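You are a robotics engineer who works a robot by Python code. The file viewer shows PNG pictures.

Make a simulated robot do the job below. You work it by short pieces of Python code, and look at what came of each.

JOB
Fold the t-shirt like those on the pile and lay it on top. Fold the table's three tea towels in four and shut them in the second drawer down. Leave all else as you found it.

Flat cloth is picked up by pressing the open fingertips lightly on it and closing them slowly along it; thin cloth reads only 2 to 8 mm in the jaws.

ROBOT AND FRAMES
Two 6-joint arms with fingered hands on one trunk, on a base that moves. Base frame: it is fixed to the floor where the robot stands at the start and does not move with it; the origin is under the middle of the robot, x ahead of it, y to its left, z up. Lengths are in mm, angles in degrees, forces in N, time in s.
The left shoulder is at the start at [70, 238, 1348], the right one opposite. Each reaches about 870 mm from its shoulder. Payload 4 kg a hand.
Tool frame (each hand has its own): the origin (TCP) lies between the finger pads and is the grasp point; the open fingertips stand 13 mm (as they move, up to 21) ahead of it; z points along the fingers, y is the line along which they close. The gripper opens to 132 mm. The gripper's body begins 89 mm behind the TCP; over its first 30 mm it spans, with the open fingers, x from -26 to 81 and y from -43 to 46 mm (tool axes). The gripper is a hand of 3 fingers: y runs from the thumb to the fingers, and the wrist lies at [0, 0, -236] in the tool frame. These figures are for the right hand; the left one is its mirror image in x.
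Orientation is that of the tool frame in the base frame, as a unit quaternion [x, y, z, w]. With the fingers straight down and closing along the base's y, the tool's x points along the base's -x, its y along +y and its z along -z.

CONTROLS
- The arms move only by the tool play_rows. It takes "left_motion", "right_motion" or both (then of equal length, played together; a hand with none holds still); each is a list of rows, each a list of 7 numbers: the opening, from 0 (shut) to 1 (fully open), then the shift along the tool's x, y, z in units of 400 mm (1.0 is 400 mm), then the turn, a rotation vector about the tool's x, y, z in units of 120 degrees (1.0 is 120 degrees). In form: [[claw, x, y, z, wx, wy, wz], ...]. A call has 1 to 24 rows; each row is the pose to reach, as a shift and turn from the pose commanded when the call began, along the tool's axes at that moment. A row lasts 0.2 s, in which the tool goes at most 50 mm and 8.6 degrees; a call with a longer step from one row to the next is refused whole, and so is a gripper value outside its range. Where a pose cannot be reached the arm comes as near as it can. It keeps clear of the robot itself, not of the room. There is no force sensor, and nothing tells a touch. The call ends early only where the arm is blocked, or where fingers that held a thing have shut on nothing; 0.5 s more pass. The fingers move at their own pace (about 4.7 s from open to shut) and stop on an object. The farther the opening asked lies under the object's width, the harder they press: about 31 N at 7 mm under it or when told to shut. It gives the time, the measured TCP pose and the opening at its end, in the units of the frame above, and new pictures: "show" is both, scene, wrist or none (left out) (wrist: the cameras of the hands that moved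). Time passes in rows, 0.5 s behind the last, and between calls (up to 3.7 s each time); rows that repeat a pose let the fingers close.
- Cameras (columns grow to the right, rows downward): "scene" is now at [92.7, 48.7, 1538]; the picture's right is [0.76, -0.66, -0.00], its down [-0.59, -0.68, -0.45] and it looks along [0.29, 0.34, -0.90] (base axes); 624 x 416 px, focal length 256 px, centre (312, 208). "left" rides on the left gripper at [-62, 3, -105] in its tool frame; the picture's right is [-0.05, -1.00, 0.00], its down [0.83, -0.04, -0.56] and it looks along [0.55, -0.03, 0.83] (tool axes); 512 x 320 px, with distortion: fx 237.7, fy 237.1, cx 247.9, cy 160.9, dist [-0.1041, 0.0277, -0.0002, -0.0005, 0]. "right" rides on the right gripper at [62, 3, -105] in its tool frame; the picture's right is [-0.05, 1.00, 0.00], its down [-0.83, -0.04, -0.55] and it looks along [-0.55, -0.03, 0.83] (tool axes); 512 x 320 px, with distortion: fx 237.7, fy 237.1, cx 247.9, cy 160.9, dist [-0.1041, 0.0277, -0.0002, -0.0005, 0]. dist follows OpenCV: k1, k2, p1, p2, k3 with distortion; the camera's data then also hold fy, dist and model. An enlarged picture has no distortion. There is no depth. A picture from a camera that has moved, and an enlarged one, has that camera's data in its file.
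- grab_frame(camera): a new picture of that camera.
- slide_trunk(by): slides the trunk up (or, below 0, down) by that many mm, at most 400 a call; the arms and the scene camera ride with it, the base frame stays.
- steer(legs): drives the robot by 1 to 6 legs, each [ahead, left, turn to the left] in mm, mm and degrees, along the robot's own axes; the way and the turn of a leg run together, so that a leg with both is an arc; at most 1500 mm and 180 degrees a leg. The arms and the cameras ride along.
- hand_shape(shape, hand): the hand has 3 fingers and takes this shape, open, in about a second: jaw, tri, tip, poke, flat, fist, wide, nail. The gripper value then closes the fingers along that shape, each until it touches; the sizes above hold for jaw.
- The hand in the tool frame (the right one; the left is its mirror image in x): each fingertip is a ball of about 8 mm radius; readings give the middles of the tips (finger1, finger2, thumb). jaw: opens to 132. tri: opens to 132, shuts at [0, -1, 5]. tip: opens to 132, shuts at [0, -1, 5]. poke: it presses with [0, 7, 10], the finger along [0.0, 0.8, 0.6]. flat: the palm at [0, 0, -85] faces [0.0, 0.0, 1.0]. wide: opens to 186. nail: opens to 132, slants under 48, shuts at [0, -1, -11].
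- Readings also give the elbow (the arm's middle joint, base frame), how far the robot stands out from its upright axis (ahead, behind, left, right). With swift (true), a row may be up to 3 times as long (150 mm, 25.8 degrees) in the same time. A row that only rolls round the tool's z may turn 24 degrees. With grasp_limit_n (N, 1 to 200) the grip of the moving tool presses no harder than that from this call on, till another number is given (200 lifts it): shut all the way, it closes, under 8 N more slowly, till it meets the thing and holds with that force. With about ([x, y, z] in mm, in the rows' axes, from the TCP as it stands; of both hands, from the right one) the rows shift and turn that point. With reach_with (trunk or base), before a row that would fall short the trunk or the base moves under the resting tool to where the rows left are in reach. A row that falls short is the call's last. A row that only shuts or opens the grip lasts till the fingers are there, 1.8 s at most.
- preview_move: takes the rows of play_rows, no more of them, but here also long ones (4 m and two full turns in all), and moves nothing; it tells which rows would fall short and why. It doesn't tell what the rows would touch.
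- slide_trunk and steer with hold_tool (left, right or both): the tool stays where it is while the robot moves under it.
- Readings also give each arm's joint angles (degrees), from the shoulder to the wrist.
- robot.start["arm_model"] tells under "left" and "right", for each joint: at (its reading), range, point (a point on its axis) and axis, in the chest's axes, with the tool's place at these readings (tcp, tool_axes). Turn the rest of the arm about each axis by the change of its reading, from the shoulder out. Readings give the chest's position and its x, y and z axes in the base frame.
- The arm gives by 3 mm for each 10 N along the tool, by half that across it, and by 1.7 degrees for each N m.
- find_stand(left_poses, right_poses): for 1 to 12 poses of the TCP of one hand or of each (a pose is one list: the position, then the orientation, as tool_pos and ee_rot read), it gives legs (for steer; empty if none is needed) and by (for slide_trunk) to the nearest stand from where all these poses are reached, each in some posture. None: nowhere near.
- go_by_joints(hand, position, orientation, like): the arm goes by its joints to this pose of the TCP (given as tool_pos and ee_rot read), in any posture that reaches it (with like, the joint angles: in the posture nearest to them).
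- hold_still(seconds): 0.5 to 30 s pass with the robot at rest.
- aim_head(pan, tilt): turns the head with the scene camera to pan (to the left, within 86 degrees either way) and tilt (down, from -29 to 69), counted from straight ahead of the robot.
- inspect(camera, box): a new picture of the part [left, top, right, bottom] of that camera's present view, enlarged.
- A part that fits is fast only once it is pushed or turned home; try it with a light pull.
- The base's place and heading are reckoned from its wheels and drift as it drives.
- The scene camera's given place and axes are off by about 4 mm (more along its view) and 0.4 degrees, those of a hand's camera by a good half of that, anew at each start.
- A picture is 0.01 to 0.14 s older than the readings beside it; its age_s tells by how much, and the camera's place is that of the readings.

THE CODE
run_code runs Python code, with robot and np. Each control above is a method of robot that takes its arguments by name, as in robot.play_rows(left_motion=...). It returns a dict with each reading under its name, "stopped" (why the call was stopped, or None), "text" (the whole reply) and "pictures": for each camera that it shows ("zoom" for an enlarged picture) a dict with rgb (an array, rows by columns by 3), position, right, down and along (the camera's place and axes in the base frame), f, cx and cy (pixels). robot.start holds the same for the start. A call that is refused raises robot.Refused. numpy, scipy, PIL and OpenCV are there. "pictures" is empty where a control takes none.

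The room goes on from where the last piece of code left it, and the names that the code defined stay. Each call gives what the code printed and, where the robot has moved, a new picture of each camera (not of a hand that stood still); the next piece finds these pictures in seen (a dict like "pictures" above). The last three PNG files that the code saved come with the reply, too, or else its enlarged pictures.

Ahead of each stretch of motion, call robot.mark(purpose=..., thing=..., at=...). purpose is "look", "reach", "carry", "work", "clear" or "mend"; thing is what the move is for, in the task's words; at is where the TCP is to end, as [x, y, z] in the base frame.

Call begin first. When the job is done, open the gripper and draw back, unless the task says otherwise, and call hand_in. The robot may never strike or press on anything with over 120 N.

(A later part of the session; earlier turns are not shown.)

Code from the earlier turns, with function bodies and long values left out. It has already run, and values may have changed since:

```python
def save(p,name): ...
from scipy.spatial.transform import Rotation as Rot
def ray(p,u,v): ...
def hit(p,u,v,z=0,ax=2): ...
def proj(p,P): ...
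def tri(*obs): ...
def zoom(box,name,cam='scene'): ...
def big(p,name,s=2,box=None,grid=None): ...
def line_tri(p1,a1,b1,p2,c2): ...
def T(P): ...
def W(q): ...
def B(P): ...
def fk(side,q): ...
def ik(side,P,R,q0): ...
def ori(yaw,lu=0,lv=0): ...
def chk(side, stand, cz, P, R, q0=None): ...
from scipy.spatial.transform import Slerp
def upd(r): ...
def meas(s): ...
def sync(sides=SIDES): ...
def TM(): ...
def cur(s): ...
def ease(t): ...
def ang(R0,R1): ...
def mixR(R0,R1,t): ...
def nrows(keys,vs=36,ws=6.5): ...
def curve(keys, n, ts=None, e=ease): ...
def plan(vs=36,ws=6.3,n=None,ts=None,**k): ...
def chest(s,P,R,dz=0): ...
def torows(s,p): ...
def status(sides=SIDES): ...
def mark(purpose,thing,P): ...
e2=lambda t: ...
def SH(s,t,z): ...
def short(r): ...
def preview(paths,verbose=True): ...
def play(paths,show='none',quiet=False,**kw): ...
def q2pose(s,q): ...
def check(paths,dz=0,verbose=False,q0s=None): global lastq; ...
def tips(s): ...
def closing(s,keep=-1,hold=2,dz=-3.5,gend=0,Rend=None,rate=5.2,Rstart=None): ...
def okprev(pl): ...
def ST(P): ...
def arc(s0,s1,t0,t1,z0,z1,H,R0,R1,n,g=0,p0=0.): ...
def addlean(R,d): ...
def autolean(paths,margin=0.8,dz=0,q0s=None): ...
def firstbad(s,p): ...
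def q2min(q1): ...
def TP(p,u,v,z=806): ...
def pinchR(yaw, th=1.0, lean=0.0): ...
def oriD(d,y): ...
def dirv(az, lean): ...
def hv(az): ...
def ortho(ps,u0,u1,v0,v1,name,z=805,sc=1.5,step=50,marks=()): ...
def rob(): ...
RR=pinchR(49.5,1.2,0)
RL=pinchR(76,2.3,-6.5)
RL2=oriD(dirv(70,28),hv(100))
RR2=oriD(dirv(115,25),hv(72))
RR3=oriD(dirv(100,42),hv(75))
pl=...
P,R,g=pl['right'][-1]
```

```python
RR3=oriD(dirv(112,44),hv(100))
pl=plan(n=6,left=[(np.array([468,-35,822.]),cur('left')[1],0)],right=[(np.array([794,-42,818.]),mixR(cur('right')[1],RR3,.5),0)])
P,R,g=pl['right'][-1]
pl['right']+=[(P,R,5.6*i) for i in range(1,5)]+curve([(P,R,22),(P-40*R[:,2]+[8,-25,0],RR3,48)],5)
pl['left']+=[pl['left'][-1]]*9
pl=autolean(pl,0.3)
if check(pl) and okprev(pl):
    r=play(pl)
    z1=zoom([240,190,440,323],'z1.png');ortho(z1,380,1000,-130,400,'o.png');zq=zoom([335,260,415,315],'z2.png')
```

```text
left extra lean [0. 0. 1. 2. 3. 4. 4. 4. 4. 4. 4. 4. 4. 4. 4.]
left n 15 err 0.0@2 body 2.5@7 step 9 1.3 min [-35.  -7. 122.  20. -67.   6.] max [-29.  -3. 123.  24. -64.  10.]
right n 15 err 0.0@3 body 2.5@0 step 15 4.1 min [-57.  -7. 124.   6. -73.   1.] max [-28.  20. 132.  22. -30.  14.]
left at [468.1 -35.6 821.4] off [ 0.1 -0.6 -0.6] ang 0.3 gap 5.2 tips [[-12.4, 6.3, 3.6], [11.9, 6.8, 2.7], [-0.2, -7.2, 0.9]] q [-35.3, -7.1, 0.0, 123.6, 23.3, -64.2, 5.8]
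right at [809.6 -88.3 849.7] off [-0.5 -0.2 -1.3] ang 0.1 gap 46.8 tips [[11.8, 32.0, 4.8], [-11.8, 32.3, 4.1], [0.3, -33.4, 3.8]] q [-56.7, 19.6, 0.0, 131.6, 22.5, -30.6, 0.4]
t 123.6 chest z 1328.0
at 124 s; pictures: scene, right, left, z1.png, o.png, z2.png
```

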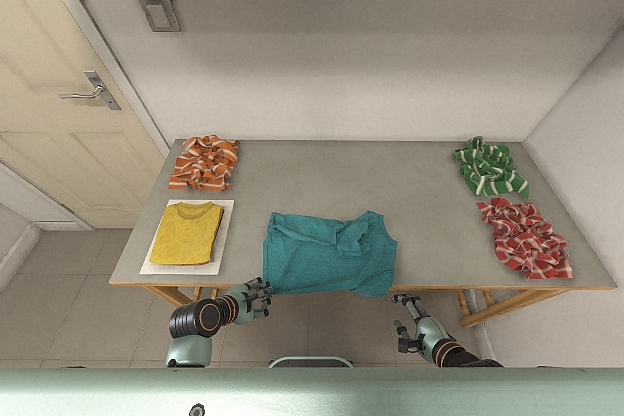

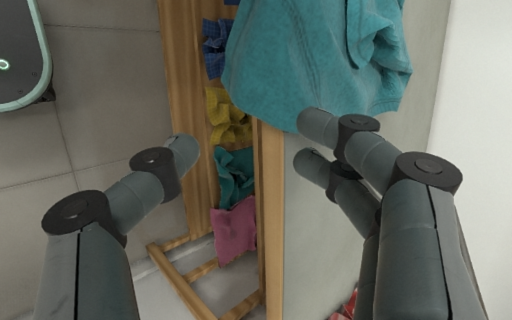

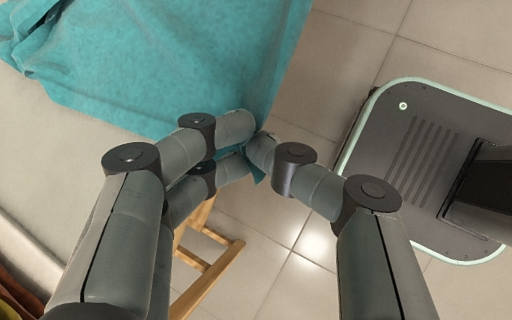

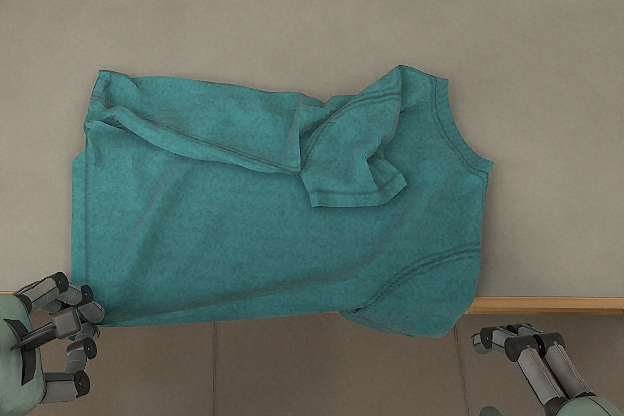

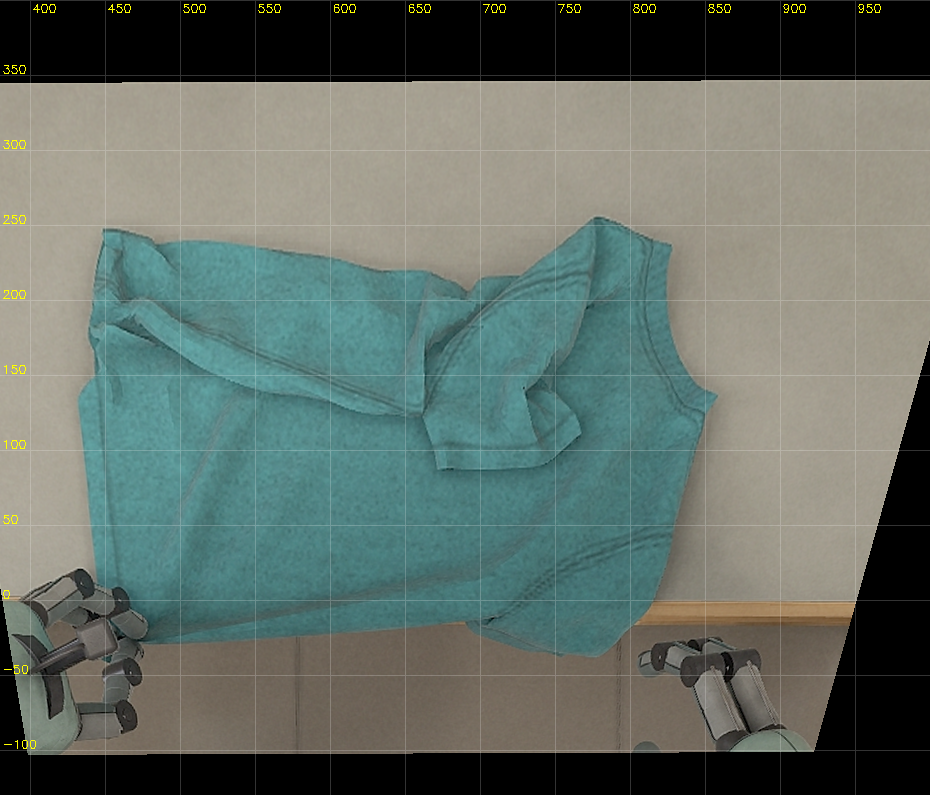

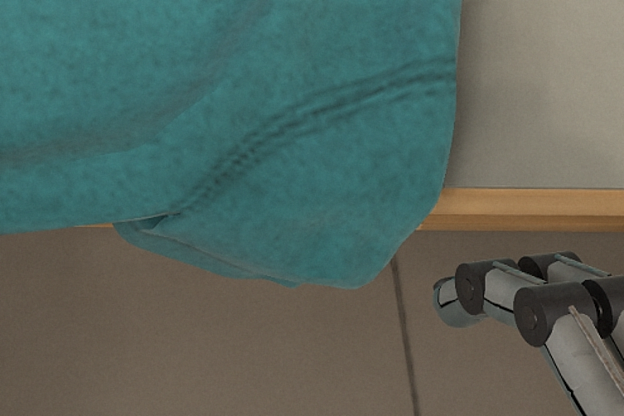

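```python
zr=zoom([195,0,335,140],'z3.png',cam='right')
print(zr['rgb'].shape)
```

```text
(320, 512, 3)
at 124 s; pictures: z3.png
```

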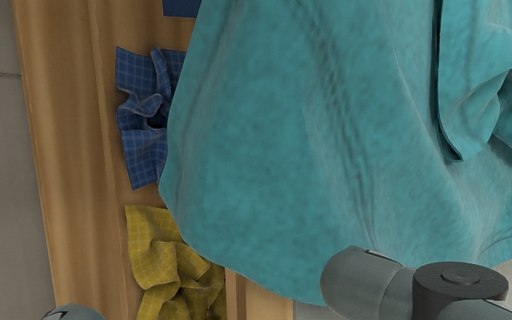

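```python
for a_,b_ in [((360,289),(159,190)),((297,286),(159,190)),((360,289),(185,243)),((378,280),(185,243)),((297,286),(168,120)),((403,243),(228,268))]:
    X,e=tri((zq,*a_),(zr,*b_));print(a_,b_,T(X),np.round(e[0],1))
```

```text
(360, 289) (159, 190) [781.8 -32.8 762.5] 9.8
(297, 286) (159, 190) [773.9 -16.2 728.1] 0.2
(360, 289) (185, 243) [795.  -23.4 753.3] 2.2
(378, 280) (185, 243) [798.6 -21.5 753.6] 1.7
(297, 286) (168, 120) [756.2 -35.6 775.9] 8.6
(403, 243) (228, 268) [808.4 -10.8 768.7] 0.3
at 124 s; pictures: none, as the robot has not moved
```

```python
hR3=seen['right']
def hitv(p,u,v,v0=0):
    o,d=ray(p,u,v);o=T(o);d=TM().T@d;t=(v0-o[1])/d[1];return o+t*d
print('front face',hitv(hR3,283,250),hitv(hR3,264,250),hitv(hR3,258,250))
def side(az,pitch,roll):
    # hand points toward az, pitched down; roll 0: fingers far, thumb near, camera up (right hand)
    d=dirv(az,90-pitch);R=oriD(d,hv(az-90))
    return R@Rot.from_rotvec([0,0,np.radians(roll)]).as_matrix()
for roll in (0,90,180): print(roll,'-x:',-side(150,5,roll)[:,0])
Pg=np.array([772,-18,747.])
for sgn in (1,-1):
    R0=cur('right')[1]
    ks=[cur('right'),(np.array([850,-90,800.]),side(135,25,sgn*60),40),(np.array([850,-75,755.]),side(148,8,sgn*130),36),(Pg-50*side(150,3,0)[:,2],side(150,3,sgn*178),34),(Pg,side(150,3,sgn*178),34)]
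    print(sgn,[round(ang(a_[1],b_[1])) for a_,b_ in zip(ks,ks[1:])]);check({'right':curve(ks,36,e=lambda t:t)});print(lastq)
```

```text
front face [957.1   0.  796.5] [975.3   0.  765.4] [981.9   0.  754.1]
0 -x: [ 0.1 -0.  -1. ]
90 -x: [-0.5 -0.9 -0. ]
180 -x: [-0.1  0.   1. ]
1 [122, 69, 48, 0]
right n 36 err 0.0@18 body 24.8@35 step 43 6.9 min [-56.  16.  44.  25. -83.   9.] max [ -8.  43. 131. 133. -20. 128.]
{'right': array([ -8.2,  15.5,   0. ,  46.1, 122.6, -79.1, 127.7])}
-1 [28, 76, 48, 0]
right n 36 err 116.7@33 body 28.6@35 step 30 4.5 min [ -57.   19.   60.   34.  -74. -172.] max [-22.  35. 127. 137. -15.  -4.]
{'right': array([ -24.5,   19.5,    0. ,   91.8,   90.8,  -53.2, -172. ])}
at 124 s; pictures: none, as the robot has not moved
```

```python
Rg=side(145,8,-126);Pg=np.array([771,-19,749.])
for t in ([-12,27,5],[12,27,5],[0,-27,4],[0,-58,-40],[12,58,-40],[-12,58,-40],[81,0,-105]): print(t,Pg+Rg@np.array(t))
ks=[cur('right'),(np.array([838,-55,790.]),mixR(cur('right')[1],Rg,.65),42),(Pg+[55,-6,0],Rg,38)]
pl={'right':curve(ks,11)}
check({'right':pl['right']+[(Pg,Rg,38)]})
if okprev(pl):
    mark("reach","the t-shirt's near cuff",Pg)
    r=play(pl);zr=zoom([150,40,350,200],'z3.png',cam='right')
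    print(proj(zr,[W([774,-16,728]),W([797,-22,753])]))
```

```text
[-12, 27, 5] [760.1 -18.9 776.9]
[12, 27, 5] [750.6 -35.9 763. ]
[0, -27, 4] [779.3  -5.5 726.8]
[0, -58, -40] [828.4 -17.5 708.1]
[12, 58, -40] [773.8 -74.4 794. ]
[-12, 58, -40] [783.3 -57.4 808. ]
[81, 0, -105] [ 824.  -136.1  716.5]
right n 12 err 2.7@10 body 25.0@11 step 55 9.3 min [ -57.   16.   55.   27.  -72. -172.] max [-15.  28. 129. 137. -13.  -5.]
Traceback (most recent call last):
  File "code72", line 8, in <module>
    r=play(pl);zr=zoom([150,40,350,200],'z3.png',cam='right')
  File "code24", line 16, in play
    r=upd(robot.play_rows(**rows,show=show if i+m>=n else 'none',**kw))
          ~~~~~~~~~~~~~~~^^^^^^^^^^^^^^^^^^^^^^^^^^^^^^^^^^^^^^^^^^^^^
Refused: row 5 steps farther than a row can; nothing moved
at 124 s; pictures: scene
```

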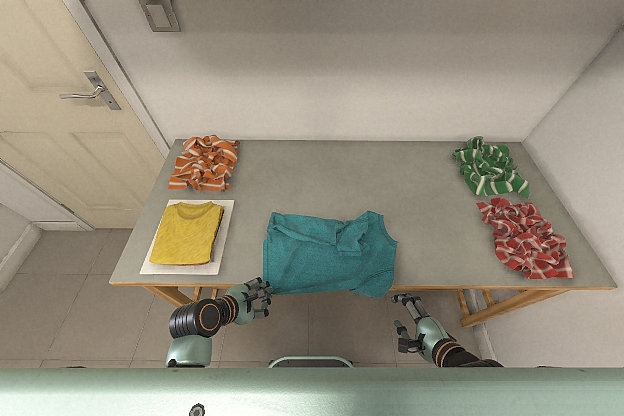

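```python
Rg=side(142,10,-123);Pg=np.array([770,-22,749.])
for t in ([-12,34,5],[12,34,5],[0,-34,4]): print(t,Pg+Rg@np.array(t))
ks=[cur('right'),(np.array([835,-55,790.]),mixR(cur('right')[1],Rg,.7),50),(Pg+[52,-5,0],Rg,50)]
pl={'right':curve(ks,13)}
check({'right':pl['right']+curve([pl['right'][-1],(Pg,Rg,50)],4)})
if check(pl) and okprev(pl):
    mark("reach","the t-shirt's near cuff",Pg)
    r=play(pl);zr=zoom([150,40,350,200],'z3.png',cam='right')
    print(proj(zr,[W([774,-16,728]),W([797,-22,753])]))
```

```text
[-12, 34, 5] [756.1 -21.9 782.6]
[12, 34, 5] [745.5 -39.1 769.8]
[0, -34, 4] [782.2  -8.  720.2]
right n 17 err 0.0@10 body 24.6@16 step 16 7.4 min [ -57.   15.   60.   25.  -67. -169.] max [-19.  28. 130. 136. -12.  -3.]
right n 13 err 0.0@10 body 30.1@12 step 13 7.4 min [ -57.   21.   60.   25.  -67. -169.] max [-19.  28. 130. 136. -12.  -3.]
right at [821.3 -27.2 747.8] off [-0.7 -0.2 -1.2] ang 0.1 gap 48.4 tips [[11.8, 32.8, 5.5], [-11.8, 32.3, 4.1], [0.3, -33.4, 3.8]] q [-18.8, 20.7, 0.0, 60.0, 129.2, -66.7, -169.4]
t 127.0 chest z 1328.0
[[250.7  81.7]
 [295.  168.5]]
at 127 s; pictures: scene, right, z3.png
```

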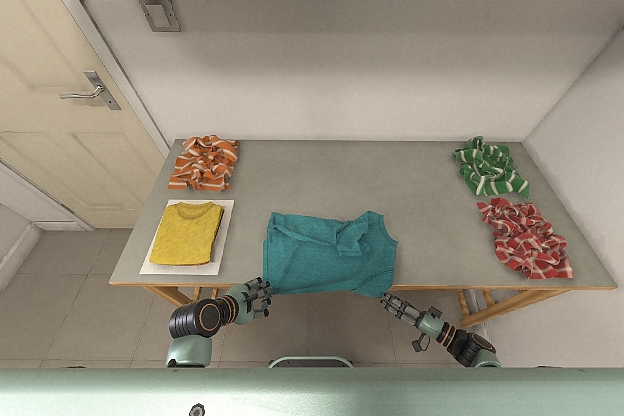

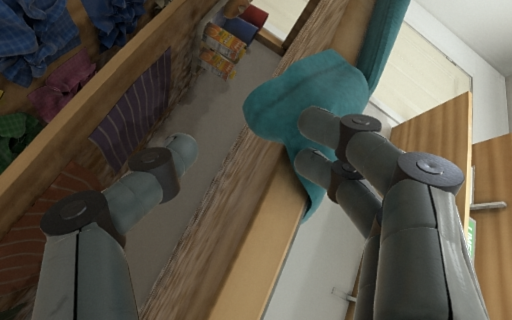

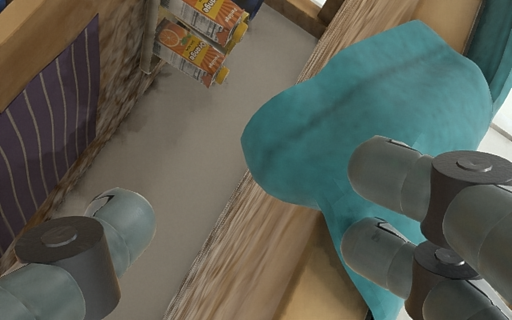

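```python
for uv in [(242,140),(250,118),(275,95)]:
    X,e=tri((hR3,223.5,84),(zr,*uv));print(uv,T(X),np.round(e,1))
    X,e=tri((zq,297,286),(zr,*uv));print('  sc',T(X),np.round(e,1))
X,e=tri((zq,360,289),(zr,262,185));print(T(X),e)
X,e=tri((zq,403,243),(zr,320,208));print(T(X),e)
print(hitv(zr,415,20,-10),hitv(zr,415,20,-20),hitv(zr,350,47,-20))
```

```text
(242, 140) [783.4 -11.4 732.5] [7.3 7.3]
  sc [781.2 -11.6 732.1] [9.3 9.3]
(250, 118) [780.4 -13.9 732.3] [3.7 3.7]
  sc [777.9 -13.6 731.9] [5.5 5.5]
(275, 95) [777.4 -20.5 737. ] [0.4 0.4]
  sc [773.1 -17.6 736.5] [1.2 1.2]
[800.  -19.  745.3] [5.55597595832917, 5.555975958329001]
[803.8 -13.3 768.5] [4.642833776948321, 4.642833776948118]
[696.7 -10.  770.7] [710.7 -20.  767.9] [741.2 -20.  750.7]
at 127 s; pictures: none, as the robot has not moved
```

```python
Pg=np.array([776,-21,749.])
pl={'right':curve([cur('right'),(Pg,Rg,50)],5)}
pl['right']+=[(Pg,Rg,max(0,50-5.6*i)) for i in range(1,12)]
if check(pl) and okprev(pl):
    r=play(pl,grasp_limit_n=10);zr=zoom([150,60,350,220],'z3.png',cam='right');zq=zoom([335,260,415,315],'z2.png')
```

```text
right n 16 err 0.0@2 body 25.2@5 step 12 0.0 min [ -20.   16.   61.  124.  -66. -169.] max [ -19.   20.   65.  128.  -62. -167.]
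right at [775.7 -21.2 747.2] off [-0.3 -0.2 -1.8] ang 0.2 gap 6.0 tips [[12.3, 8.1, 2.8], [-12.0, 7.3, 4.4], [-0.7, -5.7, 0.9]] q [-19.8, 16.0, 0.0, 64.5, 124.4, -62.5, -167.8]
t 131.6 chest z 1328.0
at 132 s; pictures: scene, right, z3.png, z2.png
```

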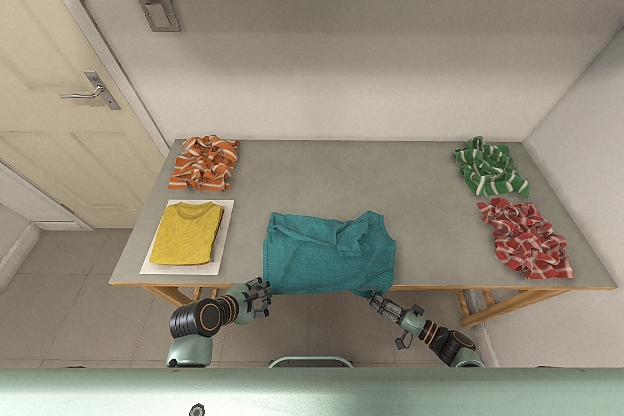

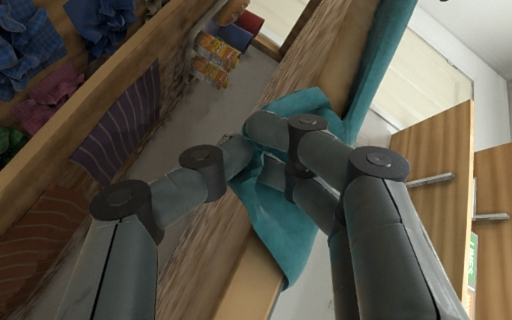

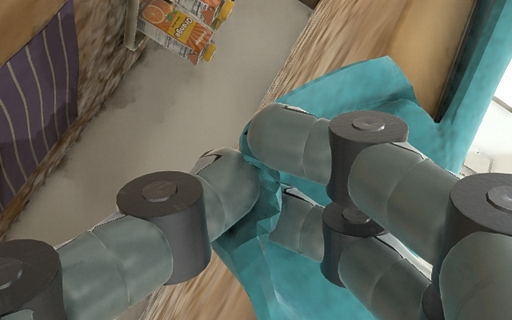

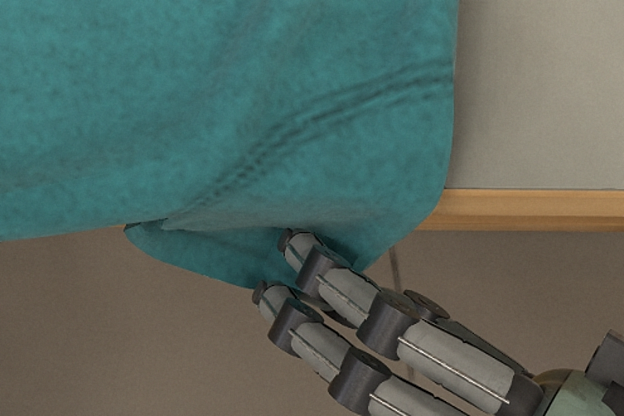

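```python
mark("work","the t-shirt's near side",[770,110,830])
pl=autolean(plan(n=14,left=[(np.array([467,-42,820.]),cur('left')[1],0),(np.array([464,-112,818.]),cur('left')[1],0)],right=[(np.array([778,-68,795.]),side(146,14,-105),0),(np.array([768,-178,814.]),side(150,22,-80),0)],ts=[0,.4,1]),0.3)
if check(pl) and okprev(pl):
    r=play(pl)
    z1=zoom([240,205,440,345],'z1.png');ortho(z1,380,950,-220,250,'o.png')
```

```text
left n 14 err 0.0@13 body 2.7@0 step 11 0.0 min [-50.  -6. 123.  24. -64.   0.] max [-35.  -6. 128.  29. -55.   6.]
right n 14 err 0.0@4 body 25.9@0 step 16 3.9 min [ -53.   17.   68.  120.  -61. -164.] max [ -22.   28.  102.  124.  -48. -118.]
left at [ 464.6 -112.7  817.4] off [ 0.6 -0.7 -0.6] ang 0.3 gap 5.2 tips [[-12.4, 6.3, 3.6], [11.9, 6.8, 2.7], [-0.2, -7.2, 0.9]] q [-50.0, -6.7, 0.0, 128.3, 27.8, -55.8, -0.3]
right at [ 768.4 -179.1  813.1] off [ 0.4 -1.1 -0.9] ang 0.1 gap 5.6 tips [[11.9, 6.8, 4.3], [-12.6, 6.9, 4.5], [-0.7, -5.7, 0.9]] q [-53.4, 27.8, 0.0, 102.2, 120.1, -47.8, -117.6]
t 134.9 chest z 1328.0
at 135 s; pictures: scene, right, left, z1.png, o.png
```

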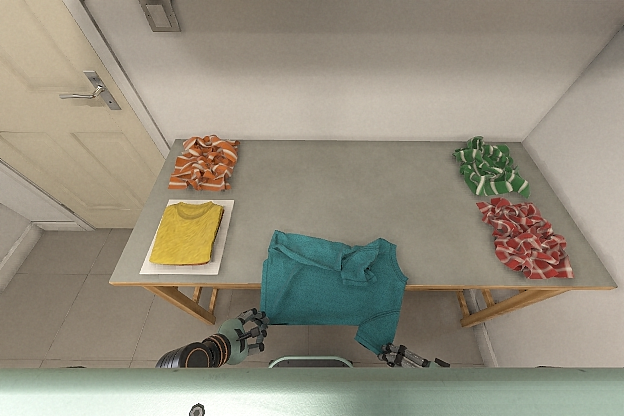

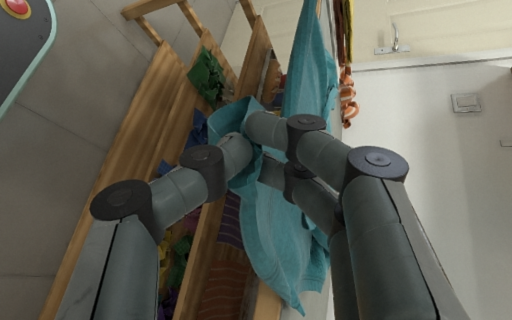

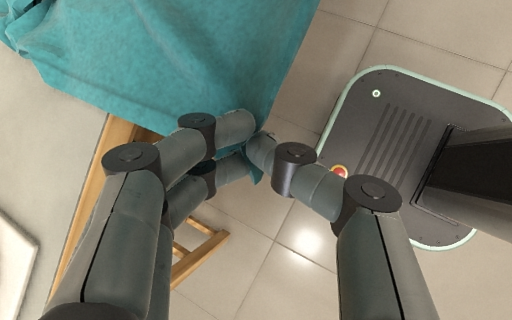

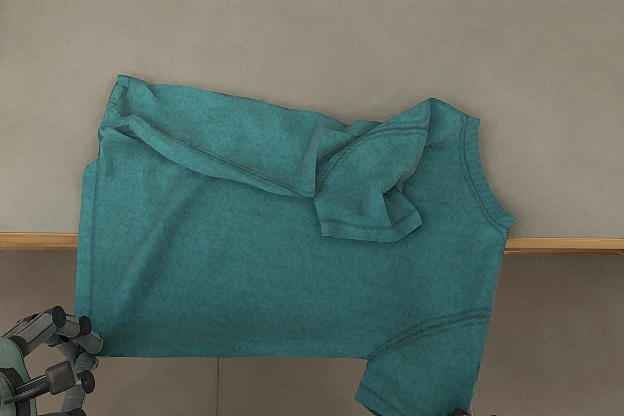

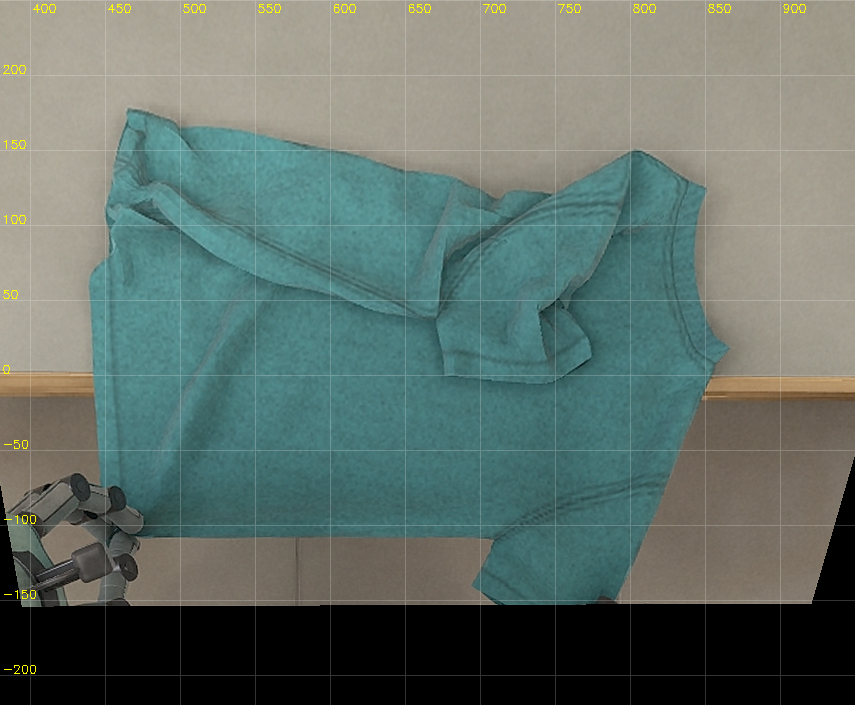

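```python
def arcv(P0,P1,H,Rs,n,g=0):
    sl=Slerp(np.linspace(0,1,len(Rs)),Rot.from_matrix(Rs));out=[]
    for i in range(1,n+1):
        w=ease(i/n);ph=np.pi*w;c=0.75*(1-np.cos(ph))/2+0.25*w
        P=P0+(P1-P0)*c;P[2]=P0[2]+(P1[2]-P0[2])*w+H*np.sin(ph)
        out.append((P,sl(w).as_matrix(),g))
    return out
RLe=oriD([0.36,-0.36,-0.86],hv(90));RRe=side(186,32,14)
print(RRe[:,1],-RRe[:,0])
pl={'left':arcv(cur('left')[0],np.array([464,50,829.]),58,[cur('left')[1],RLe],22),
    'right':arcv(cur('right')[0],np.array([768,106,836.]),112,[cur('right')[1],side(166,28,-35),RRe],22)}
pl=autolean(pl,0.3)
if check(pl) and okprev(pl):
    r=play(pl)
    z1=zoom([240,205,440,345],'z1.png');ortho(z1,380,950,-120,250,'o.png')
```

```text
[ 0.   1.  -0.2] [ 0.5 -0.2 -0.8]
left n 22 err 7.2@18 body 3.4@0 step 13 2.8 min [ -49.   -6.   81.   21. -115.    1.] max [ 15.  -3. 134.  28. -58.  13.]
right n 22 err 0.0@1 body 26.0@21 step 23 4.8 min [ -57.   17.   62.   72.  -96. -113.] max [ 17.  54. 124. 119. -34.  -1.]
at 135 s; pictures: none, as the robot has not moved
```

```python
RLe=oriD([0.40,-0.26,-0.88],hv(90))
pl={'left':arcv(cur('left')[0],np.array([464,50,829.]),58,[cur('left')[1],mixR(cur('left')[1],RLe,.42),RLe],22),
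    'right':arcv(cur('right')[0],np.array([768,106,836.]),112,[cur('right')[1],side(166,28,-35),RRe],22)}
pl=autolean(pl,0.3)
if check(pl) and okprev(pl):
    r=play(pl)
    z1=zoom([240,205,440,345],'z1.png');ortho(z1,380,950,-120,250,'o.png')
```

```text
left n 22 err 0.0@4 body 3.4@0 step 13 2.8 min [ -49.   -6.   87.   23. -113.    1.] max [ 11.  -2. 134.  28. -58.  13.]
right n 22 err 0.0@1 body 26.0@21 step 23 4.8 min [ -57.   17.   62.   72.  -96. -113.] max [ 17.  54. 124. 119. -34.  -1.]
left at [464.   50.6 827.8] off [-0.   0.6 -1.2] ang 0.3 gap 5.6 tips [[-12.4, 6.3, 3.6], [11.9, 6.8, 2.7], [-0.2, -7.1, 1.4]] q [10.2, -3.0, 0.0, 88.5, 22.8, -112.8, 3.6]
right at [767.6 105.4 835. ] off [-0.4 -0.6 -1. ] ang 0.3 gap 4.4 tips [[13.0, 6.8, 2.8], [-12.6, 6.9, 4.5], [0.1, -6.7, 1.8]] q [16.0, 16.9, 0.0, 63.3, 72.8, -96.0, -1.4]
t 140.8 chest z 1328.0
at 141 s; pictures: scene, right, left, z1.png, o.png
```

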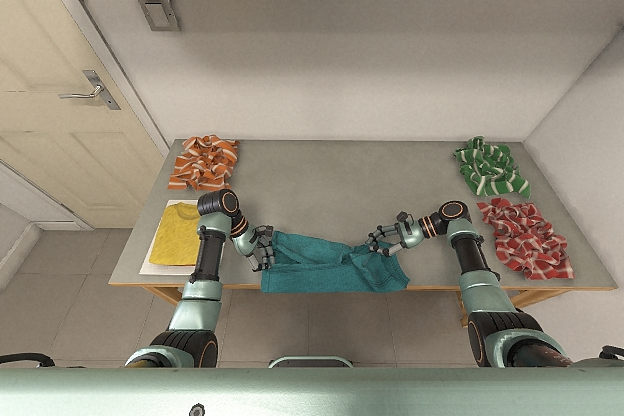

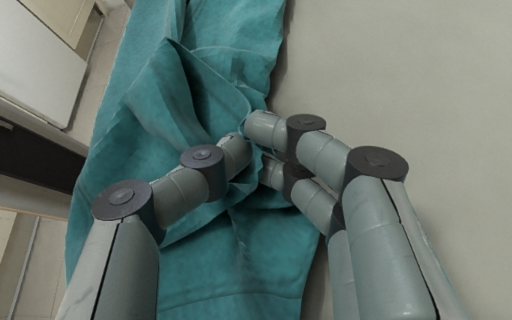

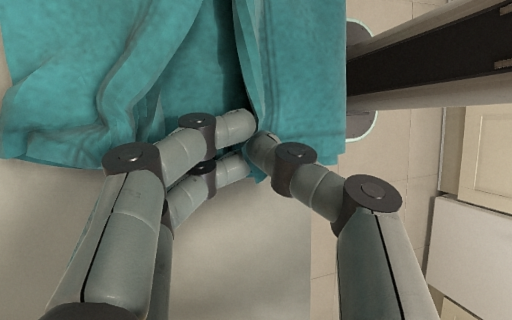

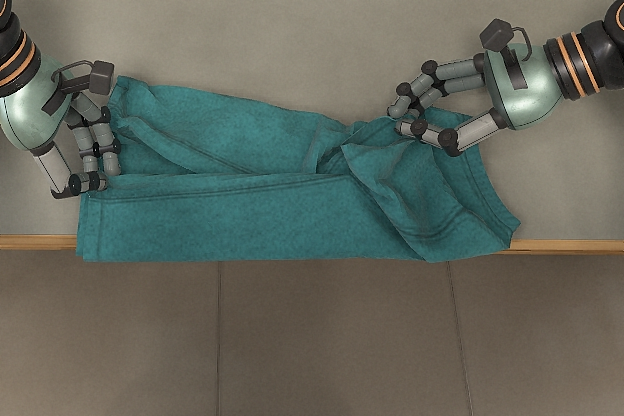

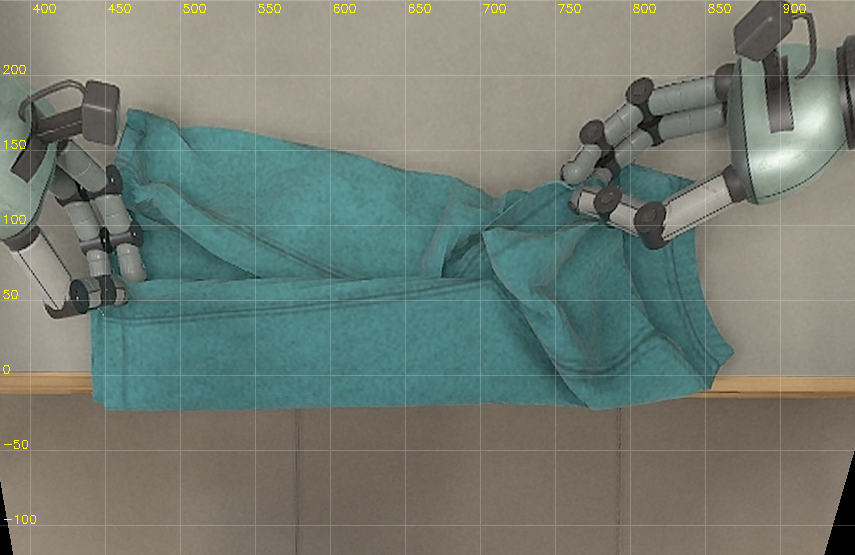

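```python
mark("clear","the t-shirt's near side",[880,120,900])
PL,RL,_=cur('left');PR,RR,_=cur('right')
pl={'left':[(PL+[0,2*i,0.5*i],RL,5.6*i) for i in range(1,6)],'right':[(PR+[0,1.5*i,0.5*i],RR,5.6*i) for i in range(1,6)]}
pl['left']+=curve([pl['left'][-1],(PL-30*RL[:,2]+[0,14,0],RL,36),(np.array([400,140,890]),ori(85,14,0),42)],8)
pl['right']+=curve([pl['right'][-1],(PR-30*RR[:,2]+[0,10,10],RR,36),(np.array([900,130,895]),ori(70,-25,0),42)],8)
pl=autolean(pl,0.3)
if check(pl) and okprev(pl):
    r=play(pl)
    z1=zoom([250,205,420,318],'z1.png');ortho(z1,380,950,-80,250,'o.png',sc=2)
```

```text
left n 13 err 4.1@7 body 6.4@0 step 18 3.7 min [  11.   -3.   86.   16. -115.    0.] max [  18.    1.   94.   26. -111.    5.]
right n 13 err 0.0@10 body 26.0@4 step 23 6.3 min [  16.   17.   62.   53. -102.   -1.] max [ 18.  28.  87.  74. -96.  24.]
at 141 s; pictures: none, as the robot has not moved
```

```python
pl={'left':[(PL+[0,2*i,0.5*i],RL,5.6*i) for i in range(1,6)],'right':[(PR+[0,1.5*i,0.5*i],RR,5.6*i) for i in range(1,6)]}
pl['left']+=curve([pl['left'][-1],(PL-30*RL[:,2]+[0,14,0],mixR(RL,ori(85,14,4),.4),36),(np.array([400,140,890]),ori(85,14,4),42)],8)
pl['right']+=curve([pl['right'][-1],(PR-30*RR[:,2]+[0,10,10],RR,36),(np.array([900,130,895]),ori(70,-25,0),42)],8)
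pl=autolean(pl,0.3)
if check(pl) and okprev(pl):
    r=play(pl)
    z1=zoom([250,205,420,318],'z1.png');ortho(z1,380,950,-80,250,'o.png',sc=2)
```

```text
left n 13 err 0.0@7 body 5.5@7 step 22 3.6 min [  10.   -4.   86.   16. -113.    0.] max [  15.    1.   99.   23. -108.    4.]
right n 13 err 0.0@10 body 26.0@4 step 23 6.3 min [  16.   17.   62.   53. -102.   -1.] max [ 18.  28.  87.  74. -96.  24.]
left at [400.4 140.5 888.8] off [ 0.4  0.5 -1.2] ang 0.1 gap 40.8 tips [[-12.3, 28.5, 6.1], [12.8, 28.7, 4.0], [-0.1, -30.4, 3.8]] q [14.9, 1.3, 0.0, 97.5, 16.0, -107.5, 0.1]
right at [898.2 130.1 893.4] off [-1.8  0.1 -1.6] ang 0.2 gap 40.0 tips [[12.0, 28.0, 6.3], [-11.9, 27.7, 4.2], [0.1, -29.7, 2.8]] q [15.8, 28.0, 0.0, 86.7, 53.3, -102.1, 24.1]
t 144.7 chest z 1328.0
at 145 s; pictures: scene, right, left, z1.png, o.png
```

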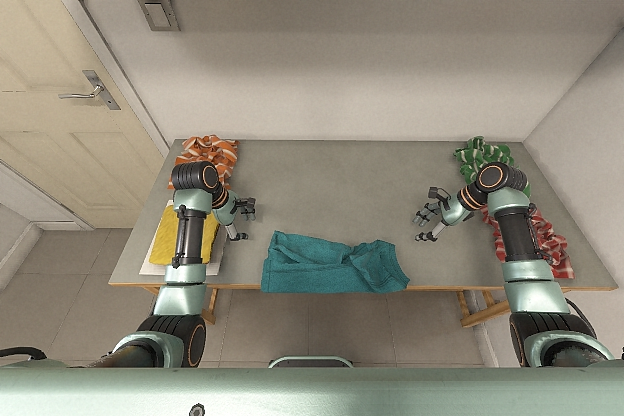

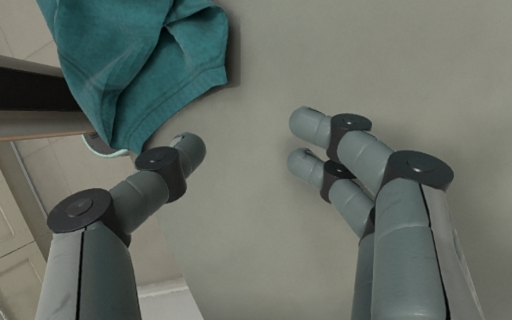

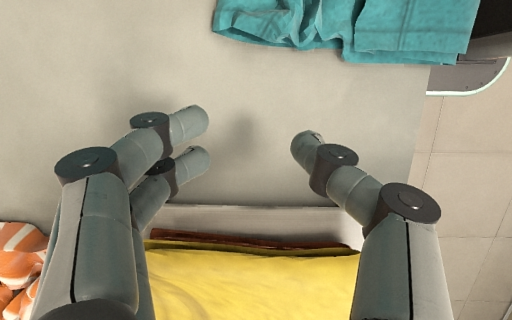

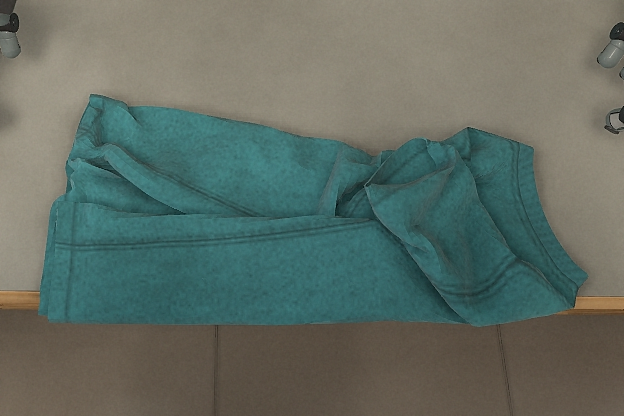

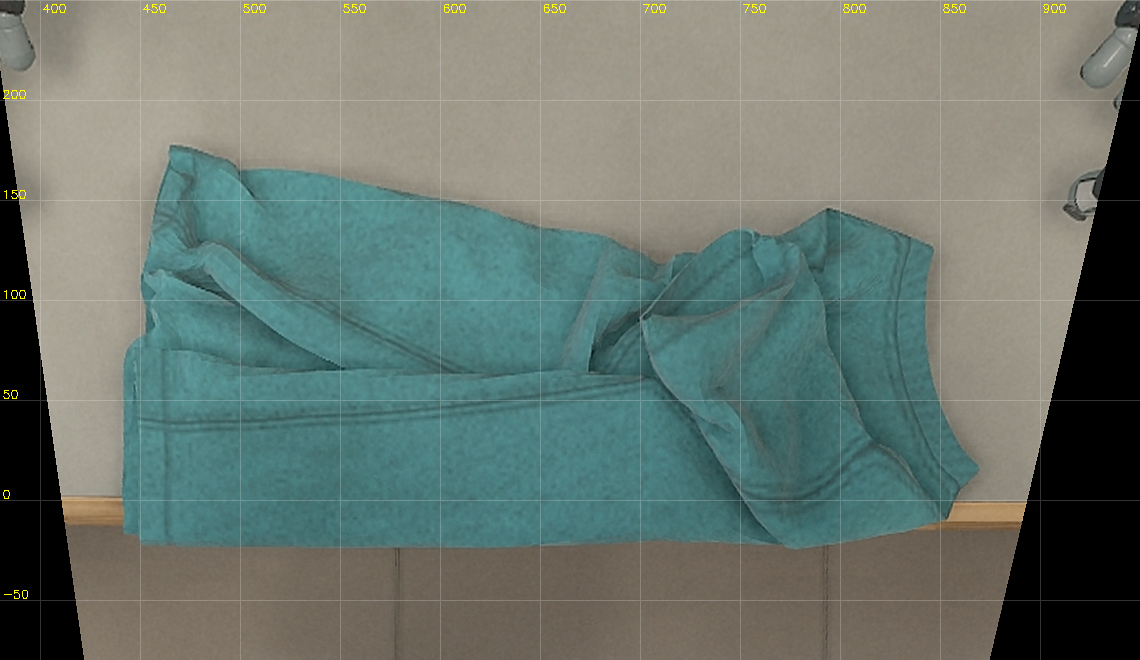

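```python
hR=seen['right'];hL=seen['left']
for n,o in dict(tip=((z1,533,148),(hR,227,84)),corner=((z1,468,127),(hR,220,8)),ntip=((z1,587,276),(hR,128,153)),hemc=((z1,90,94),(hL,212,30)),hemn=((z1,52,203),(hL,344,60))).items():
    X,e=tri(*o);print(n,T(X),np.round(e[0],1))
zr=zoom([130,0,270,110],'z3.png',cam='right');zl=zoom([200,0,380,90],'z2.png',cam='left')
```

```text
tip [844.7 118.5 815.8] 2.4
corner [790.1 135.4 822. ] 1.1
ntip [865.6   8.4 820.4] 2.7
hemc [468.5 168.8 820.9] 1.1
hemn [445.7  71.8 811.7] 1.6
at 145 s; pictures: z3.png, z2.png
```

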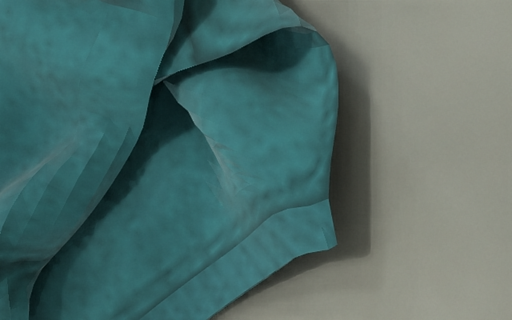

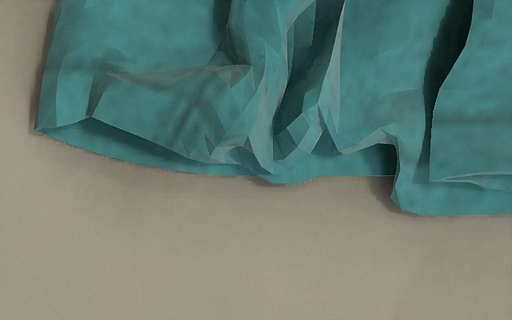

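```python
PL=np.array([484,153,817.]);PR=np.array([809,118,815.])
RL=pinchR(90,1.2,-14);RR=pinchR(75,-1,0)
mark("reach","the t-shirt's far corners",PR)
pl=plan(n=7,left=[(PL+[-12,0,40],RL,38)],right=[(PR+[6,0,40],RR,34)])
pl['left']+=curve([pl['left'][-1],(PL,RL,38)],4);pl['right']+=curve([pl['right'][-1],(PR,RR,34)],4)
pl=autolean(pl,0.2)
if check(pl) and okprev(pl):
    r=play(pl)
    zl=zoom([150,70,350,215],'z2.png',cam='left');zr=zoom([150,70,350,215],'z3.png',cam='right')
```

```text
left extra lean [0. 0. 0. 0. 0. 1. 1. 2. 2. 3. 3.]
left n 11 err 0.0@1 body 0.2@10 step 14 1.1 min [  15.   -9.   79.    7. -107.    0.] max [ 18.   0.  96.  15. -95.   4.]
right n 11 err 0.0@0 body 6.8@10 step 17 4.5 min [  12.   -3.   88.   -2. -110.   15.] max [  16.   26.   95.   49. -102.   25.]
left at [483.2 153.8 817.3] off [-0.8  0.8  0.3] ang 0.5 gap 37.6 tips [[-12.2, 27.0, 6.3], [11.7, 26.0, 4.4], [-0.2, -28.0, 4.4]] q [17.4, -9.5, 0.0, 79.4, 7.2, -94.8, 3.4]
right at [807.1 116.9 814.8] off [-1.9 -1.1 -0.2] ang 0.1 gap 35.2 tips [[11.8, 24.5, 4.9], [-11.6, 24.5, 5.1], [-0.6, -25.8, 3.5]] q [12.1, -2.6, 0.0, 88.8, -2.3, -101.9, 15.2]
t 147.4 chest z 1328.2
at 147 s; pictures: scene, right, left, z2.png, z3.png
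```

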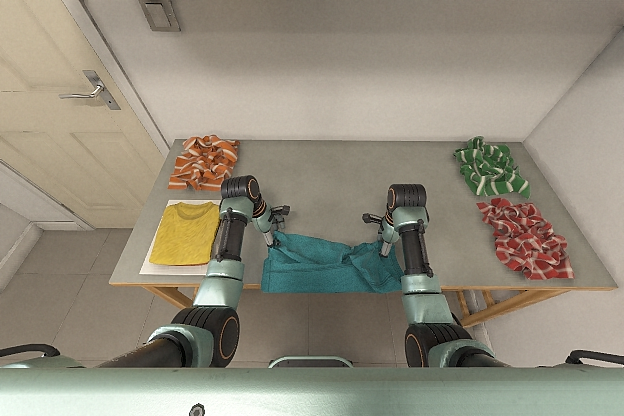

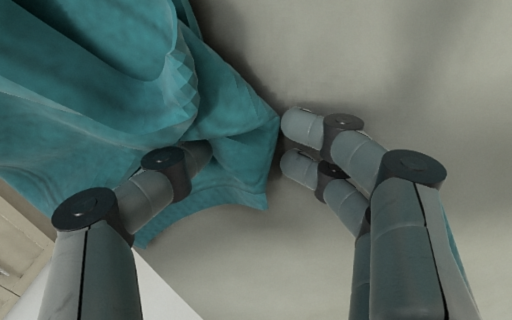

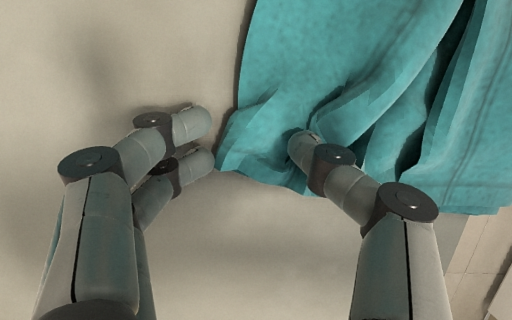

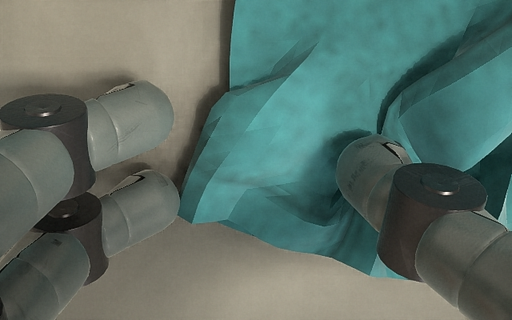

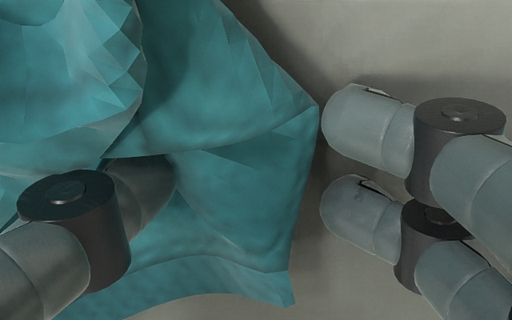

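```python
pl=autolean({'left':closing('left',keep=0,dz=-2,hold=3),'right':closing('right',keep=0,dz=-2,hold=3)},0.1)
m=max(len(v) for v in pl.values())
for s in pl: pl[s]+=[pl[s][-1]]*(m-len(pl[s]))
if okprev(pl):
    r=play(pl,grasp_limit_n=10)
    zl=zoom([150,70,350,215],'z2.png',cam='left');zr=zoom([150,70,350,215],'z3.png',cam='right')
```

```text
left at [483.8 154.2 816.4] off [-0.2  1.2  1.4] ang 0.5 gap 8.8 tips [[-11.5, 8.6, 3.0], [12.1, 11.4, 4.2], [-0.4, -6.7, 2.0]] q [17.5, -9.6, 0.0, 79.2, 7.2, -94.6, 3.3]
right at [806.6 116.4 813.6] off [-2.4 -1.6  0.6] ang 0.3 gap 6.4 tips [[12.4, 6.3, 3.2], [-11.8, 8.5, 4.2], [0.3, -7.8, 1.9]] q [12.1, -2.6, 0.0, 88.5, -2.2, -101.8, 15.2]
t 150.0 chest z 1328.1
at 150 s; pictures: scene, right, left, z2.png, z3.png
```

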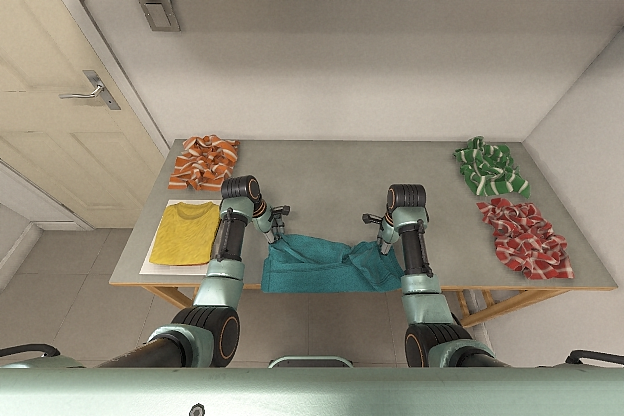

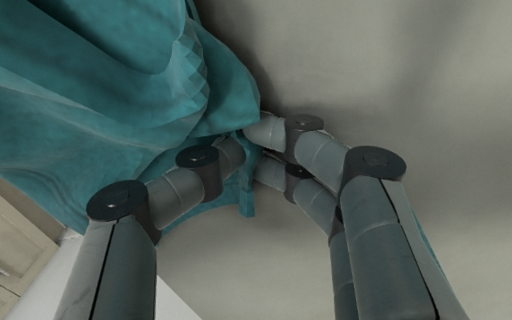

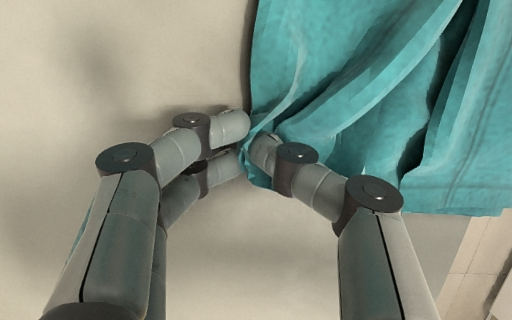

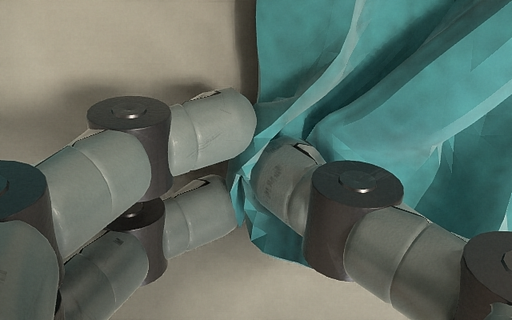

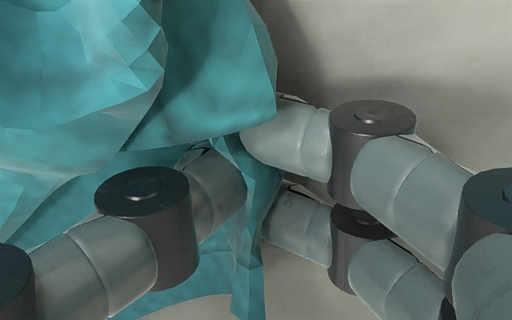

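```python
mark("work","the t-shirt",[1020,-5,822])
pl=autolean(plan(n=7,left=[(np.array([470,162,822.]),ori(88,18,8),0)],right=[(np.array([856,142,824.]),ori(70,-10,8),0)]),0.3)
if check(pl) and okprev(pl):
    r=play(pl)
    z1=zoom([250,205,420,318],'z1.png');ortho(z1,380,950,-80,250,'o.png',sc=2)
```

```text
left n 7 err 0.0@3 body 0.4@0 step 3 1.3 min [ 14.  -9.  79.   8. -94.  -0.] max [ 17.  -7.  85.  11. -90.   3.]
right n 7 err 0.0@3 body 8.3@0 step 10 2.5 min [  10.   -1.   89.    0. -101.   16.] max [ 12.  12.  90.  22. -93.  21.]
left at [470.1 162.  820.3] off [ 0.1  0.  -1.7] ang 0.2 gap 5.2 tips [[-11.2, 8.1, 3.8], [12.1, 8.9, 3.8], [-0.1, -7.5, 3.4]] q [13.8, -7.2, 0.0, 84.7, 10.9, -90.1, -0.2]
right at [854.2 141.6 823. ] off [-1.8 -0.4 -1. ] ang 0.2 gap 1.2 tips [[11.0, 5.9, 4.3], [-11.8, 6.7, 5.3], [0.1, -7.1, 2.8]] q [9.8, 11.8, 0.0, 91.0, 22.0, -92.5, 21.3]
t 152.0 chest z 1328.0
at 152 s; pictures: scene, right, left, z1.png, o.png
```

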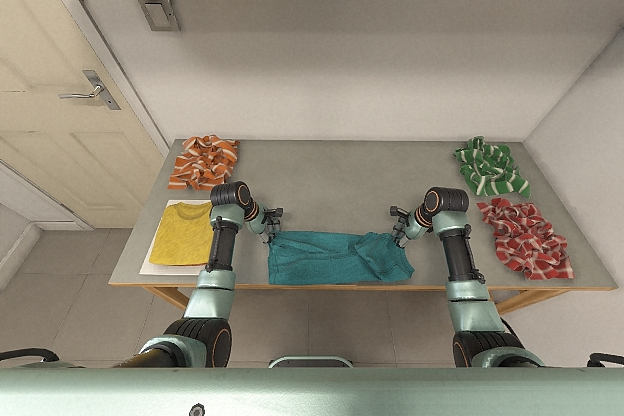

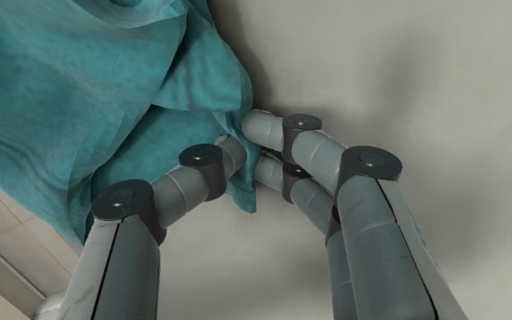

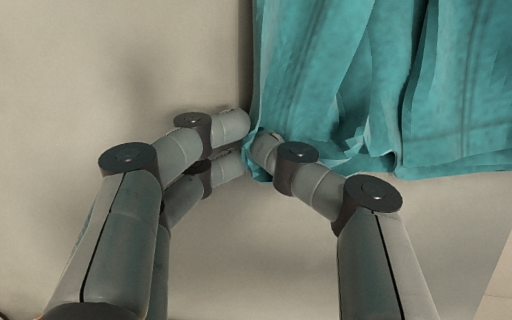

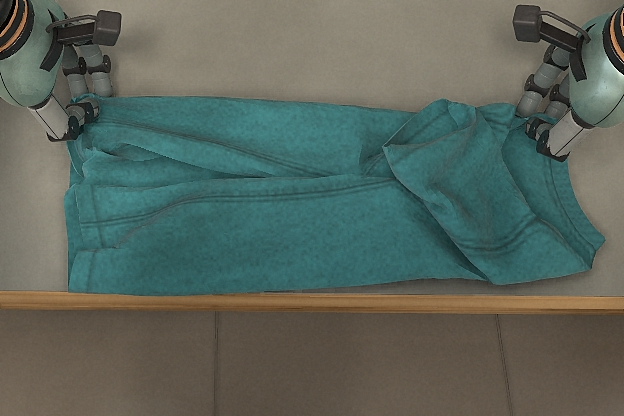

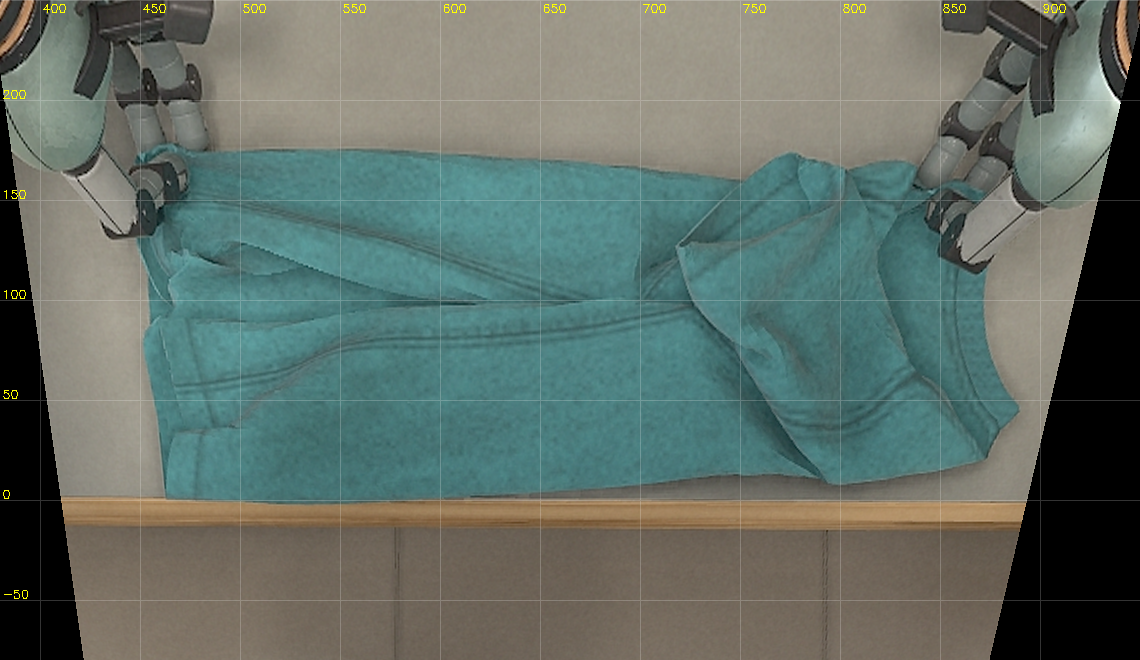

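```python
def intool(p,s,u,v,x0):
    o,d=ray(p,u,v);P,R=meas(s);o=R.T@(o-P);d=R.T@d;return o+(x0-o[0])/d[0]*d
pr=seen['right']
for n,uv,x0 in [('f dist shut',(305,122),22),('f mid shut',(375,160),23),('t dist shut',(200,153),10),('t mid shut',(120,192),11),('f dist 42',(350,121),22),('f mid 42',(418,165),23),('t dist 42',(155,158),10),('t mid 42',(77,205),11),('f dist 132',(425,126),22),('f mid 132',(455,173),23)]:
    print(n,intool(pr,'right',*uv,x0))
```

```text
f dist shut [ 22.   23.8 -18.4]
f mid shut [ 23.   38.6 -48.4]
t dist shut [ 10.  -20.2 -19. ]
t mid shut [ 11.  -44.4 -44.4]
f dist 42 [ 22.   41.9 -19. ]
f mid 42 [ 23.   50.1 -51.9]
t dist 42 [ 10.  -39.4 -21.4]
t mid 42 [ 11.  -57.2 -50.6]
f dist 132 [ 22.   69.5 -25.5]
f mid 132 [ 23.   58.3 -56.4]
at 152 s; pictures: none, as the robot has not moved
```

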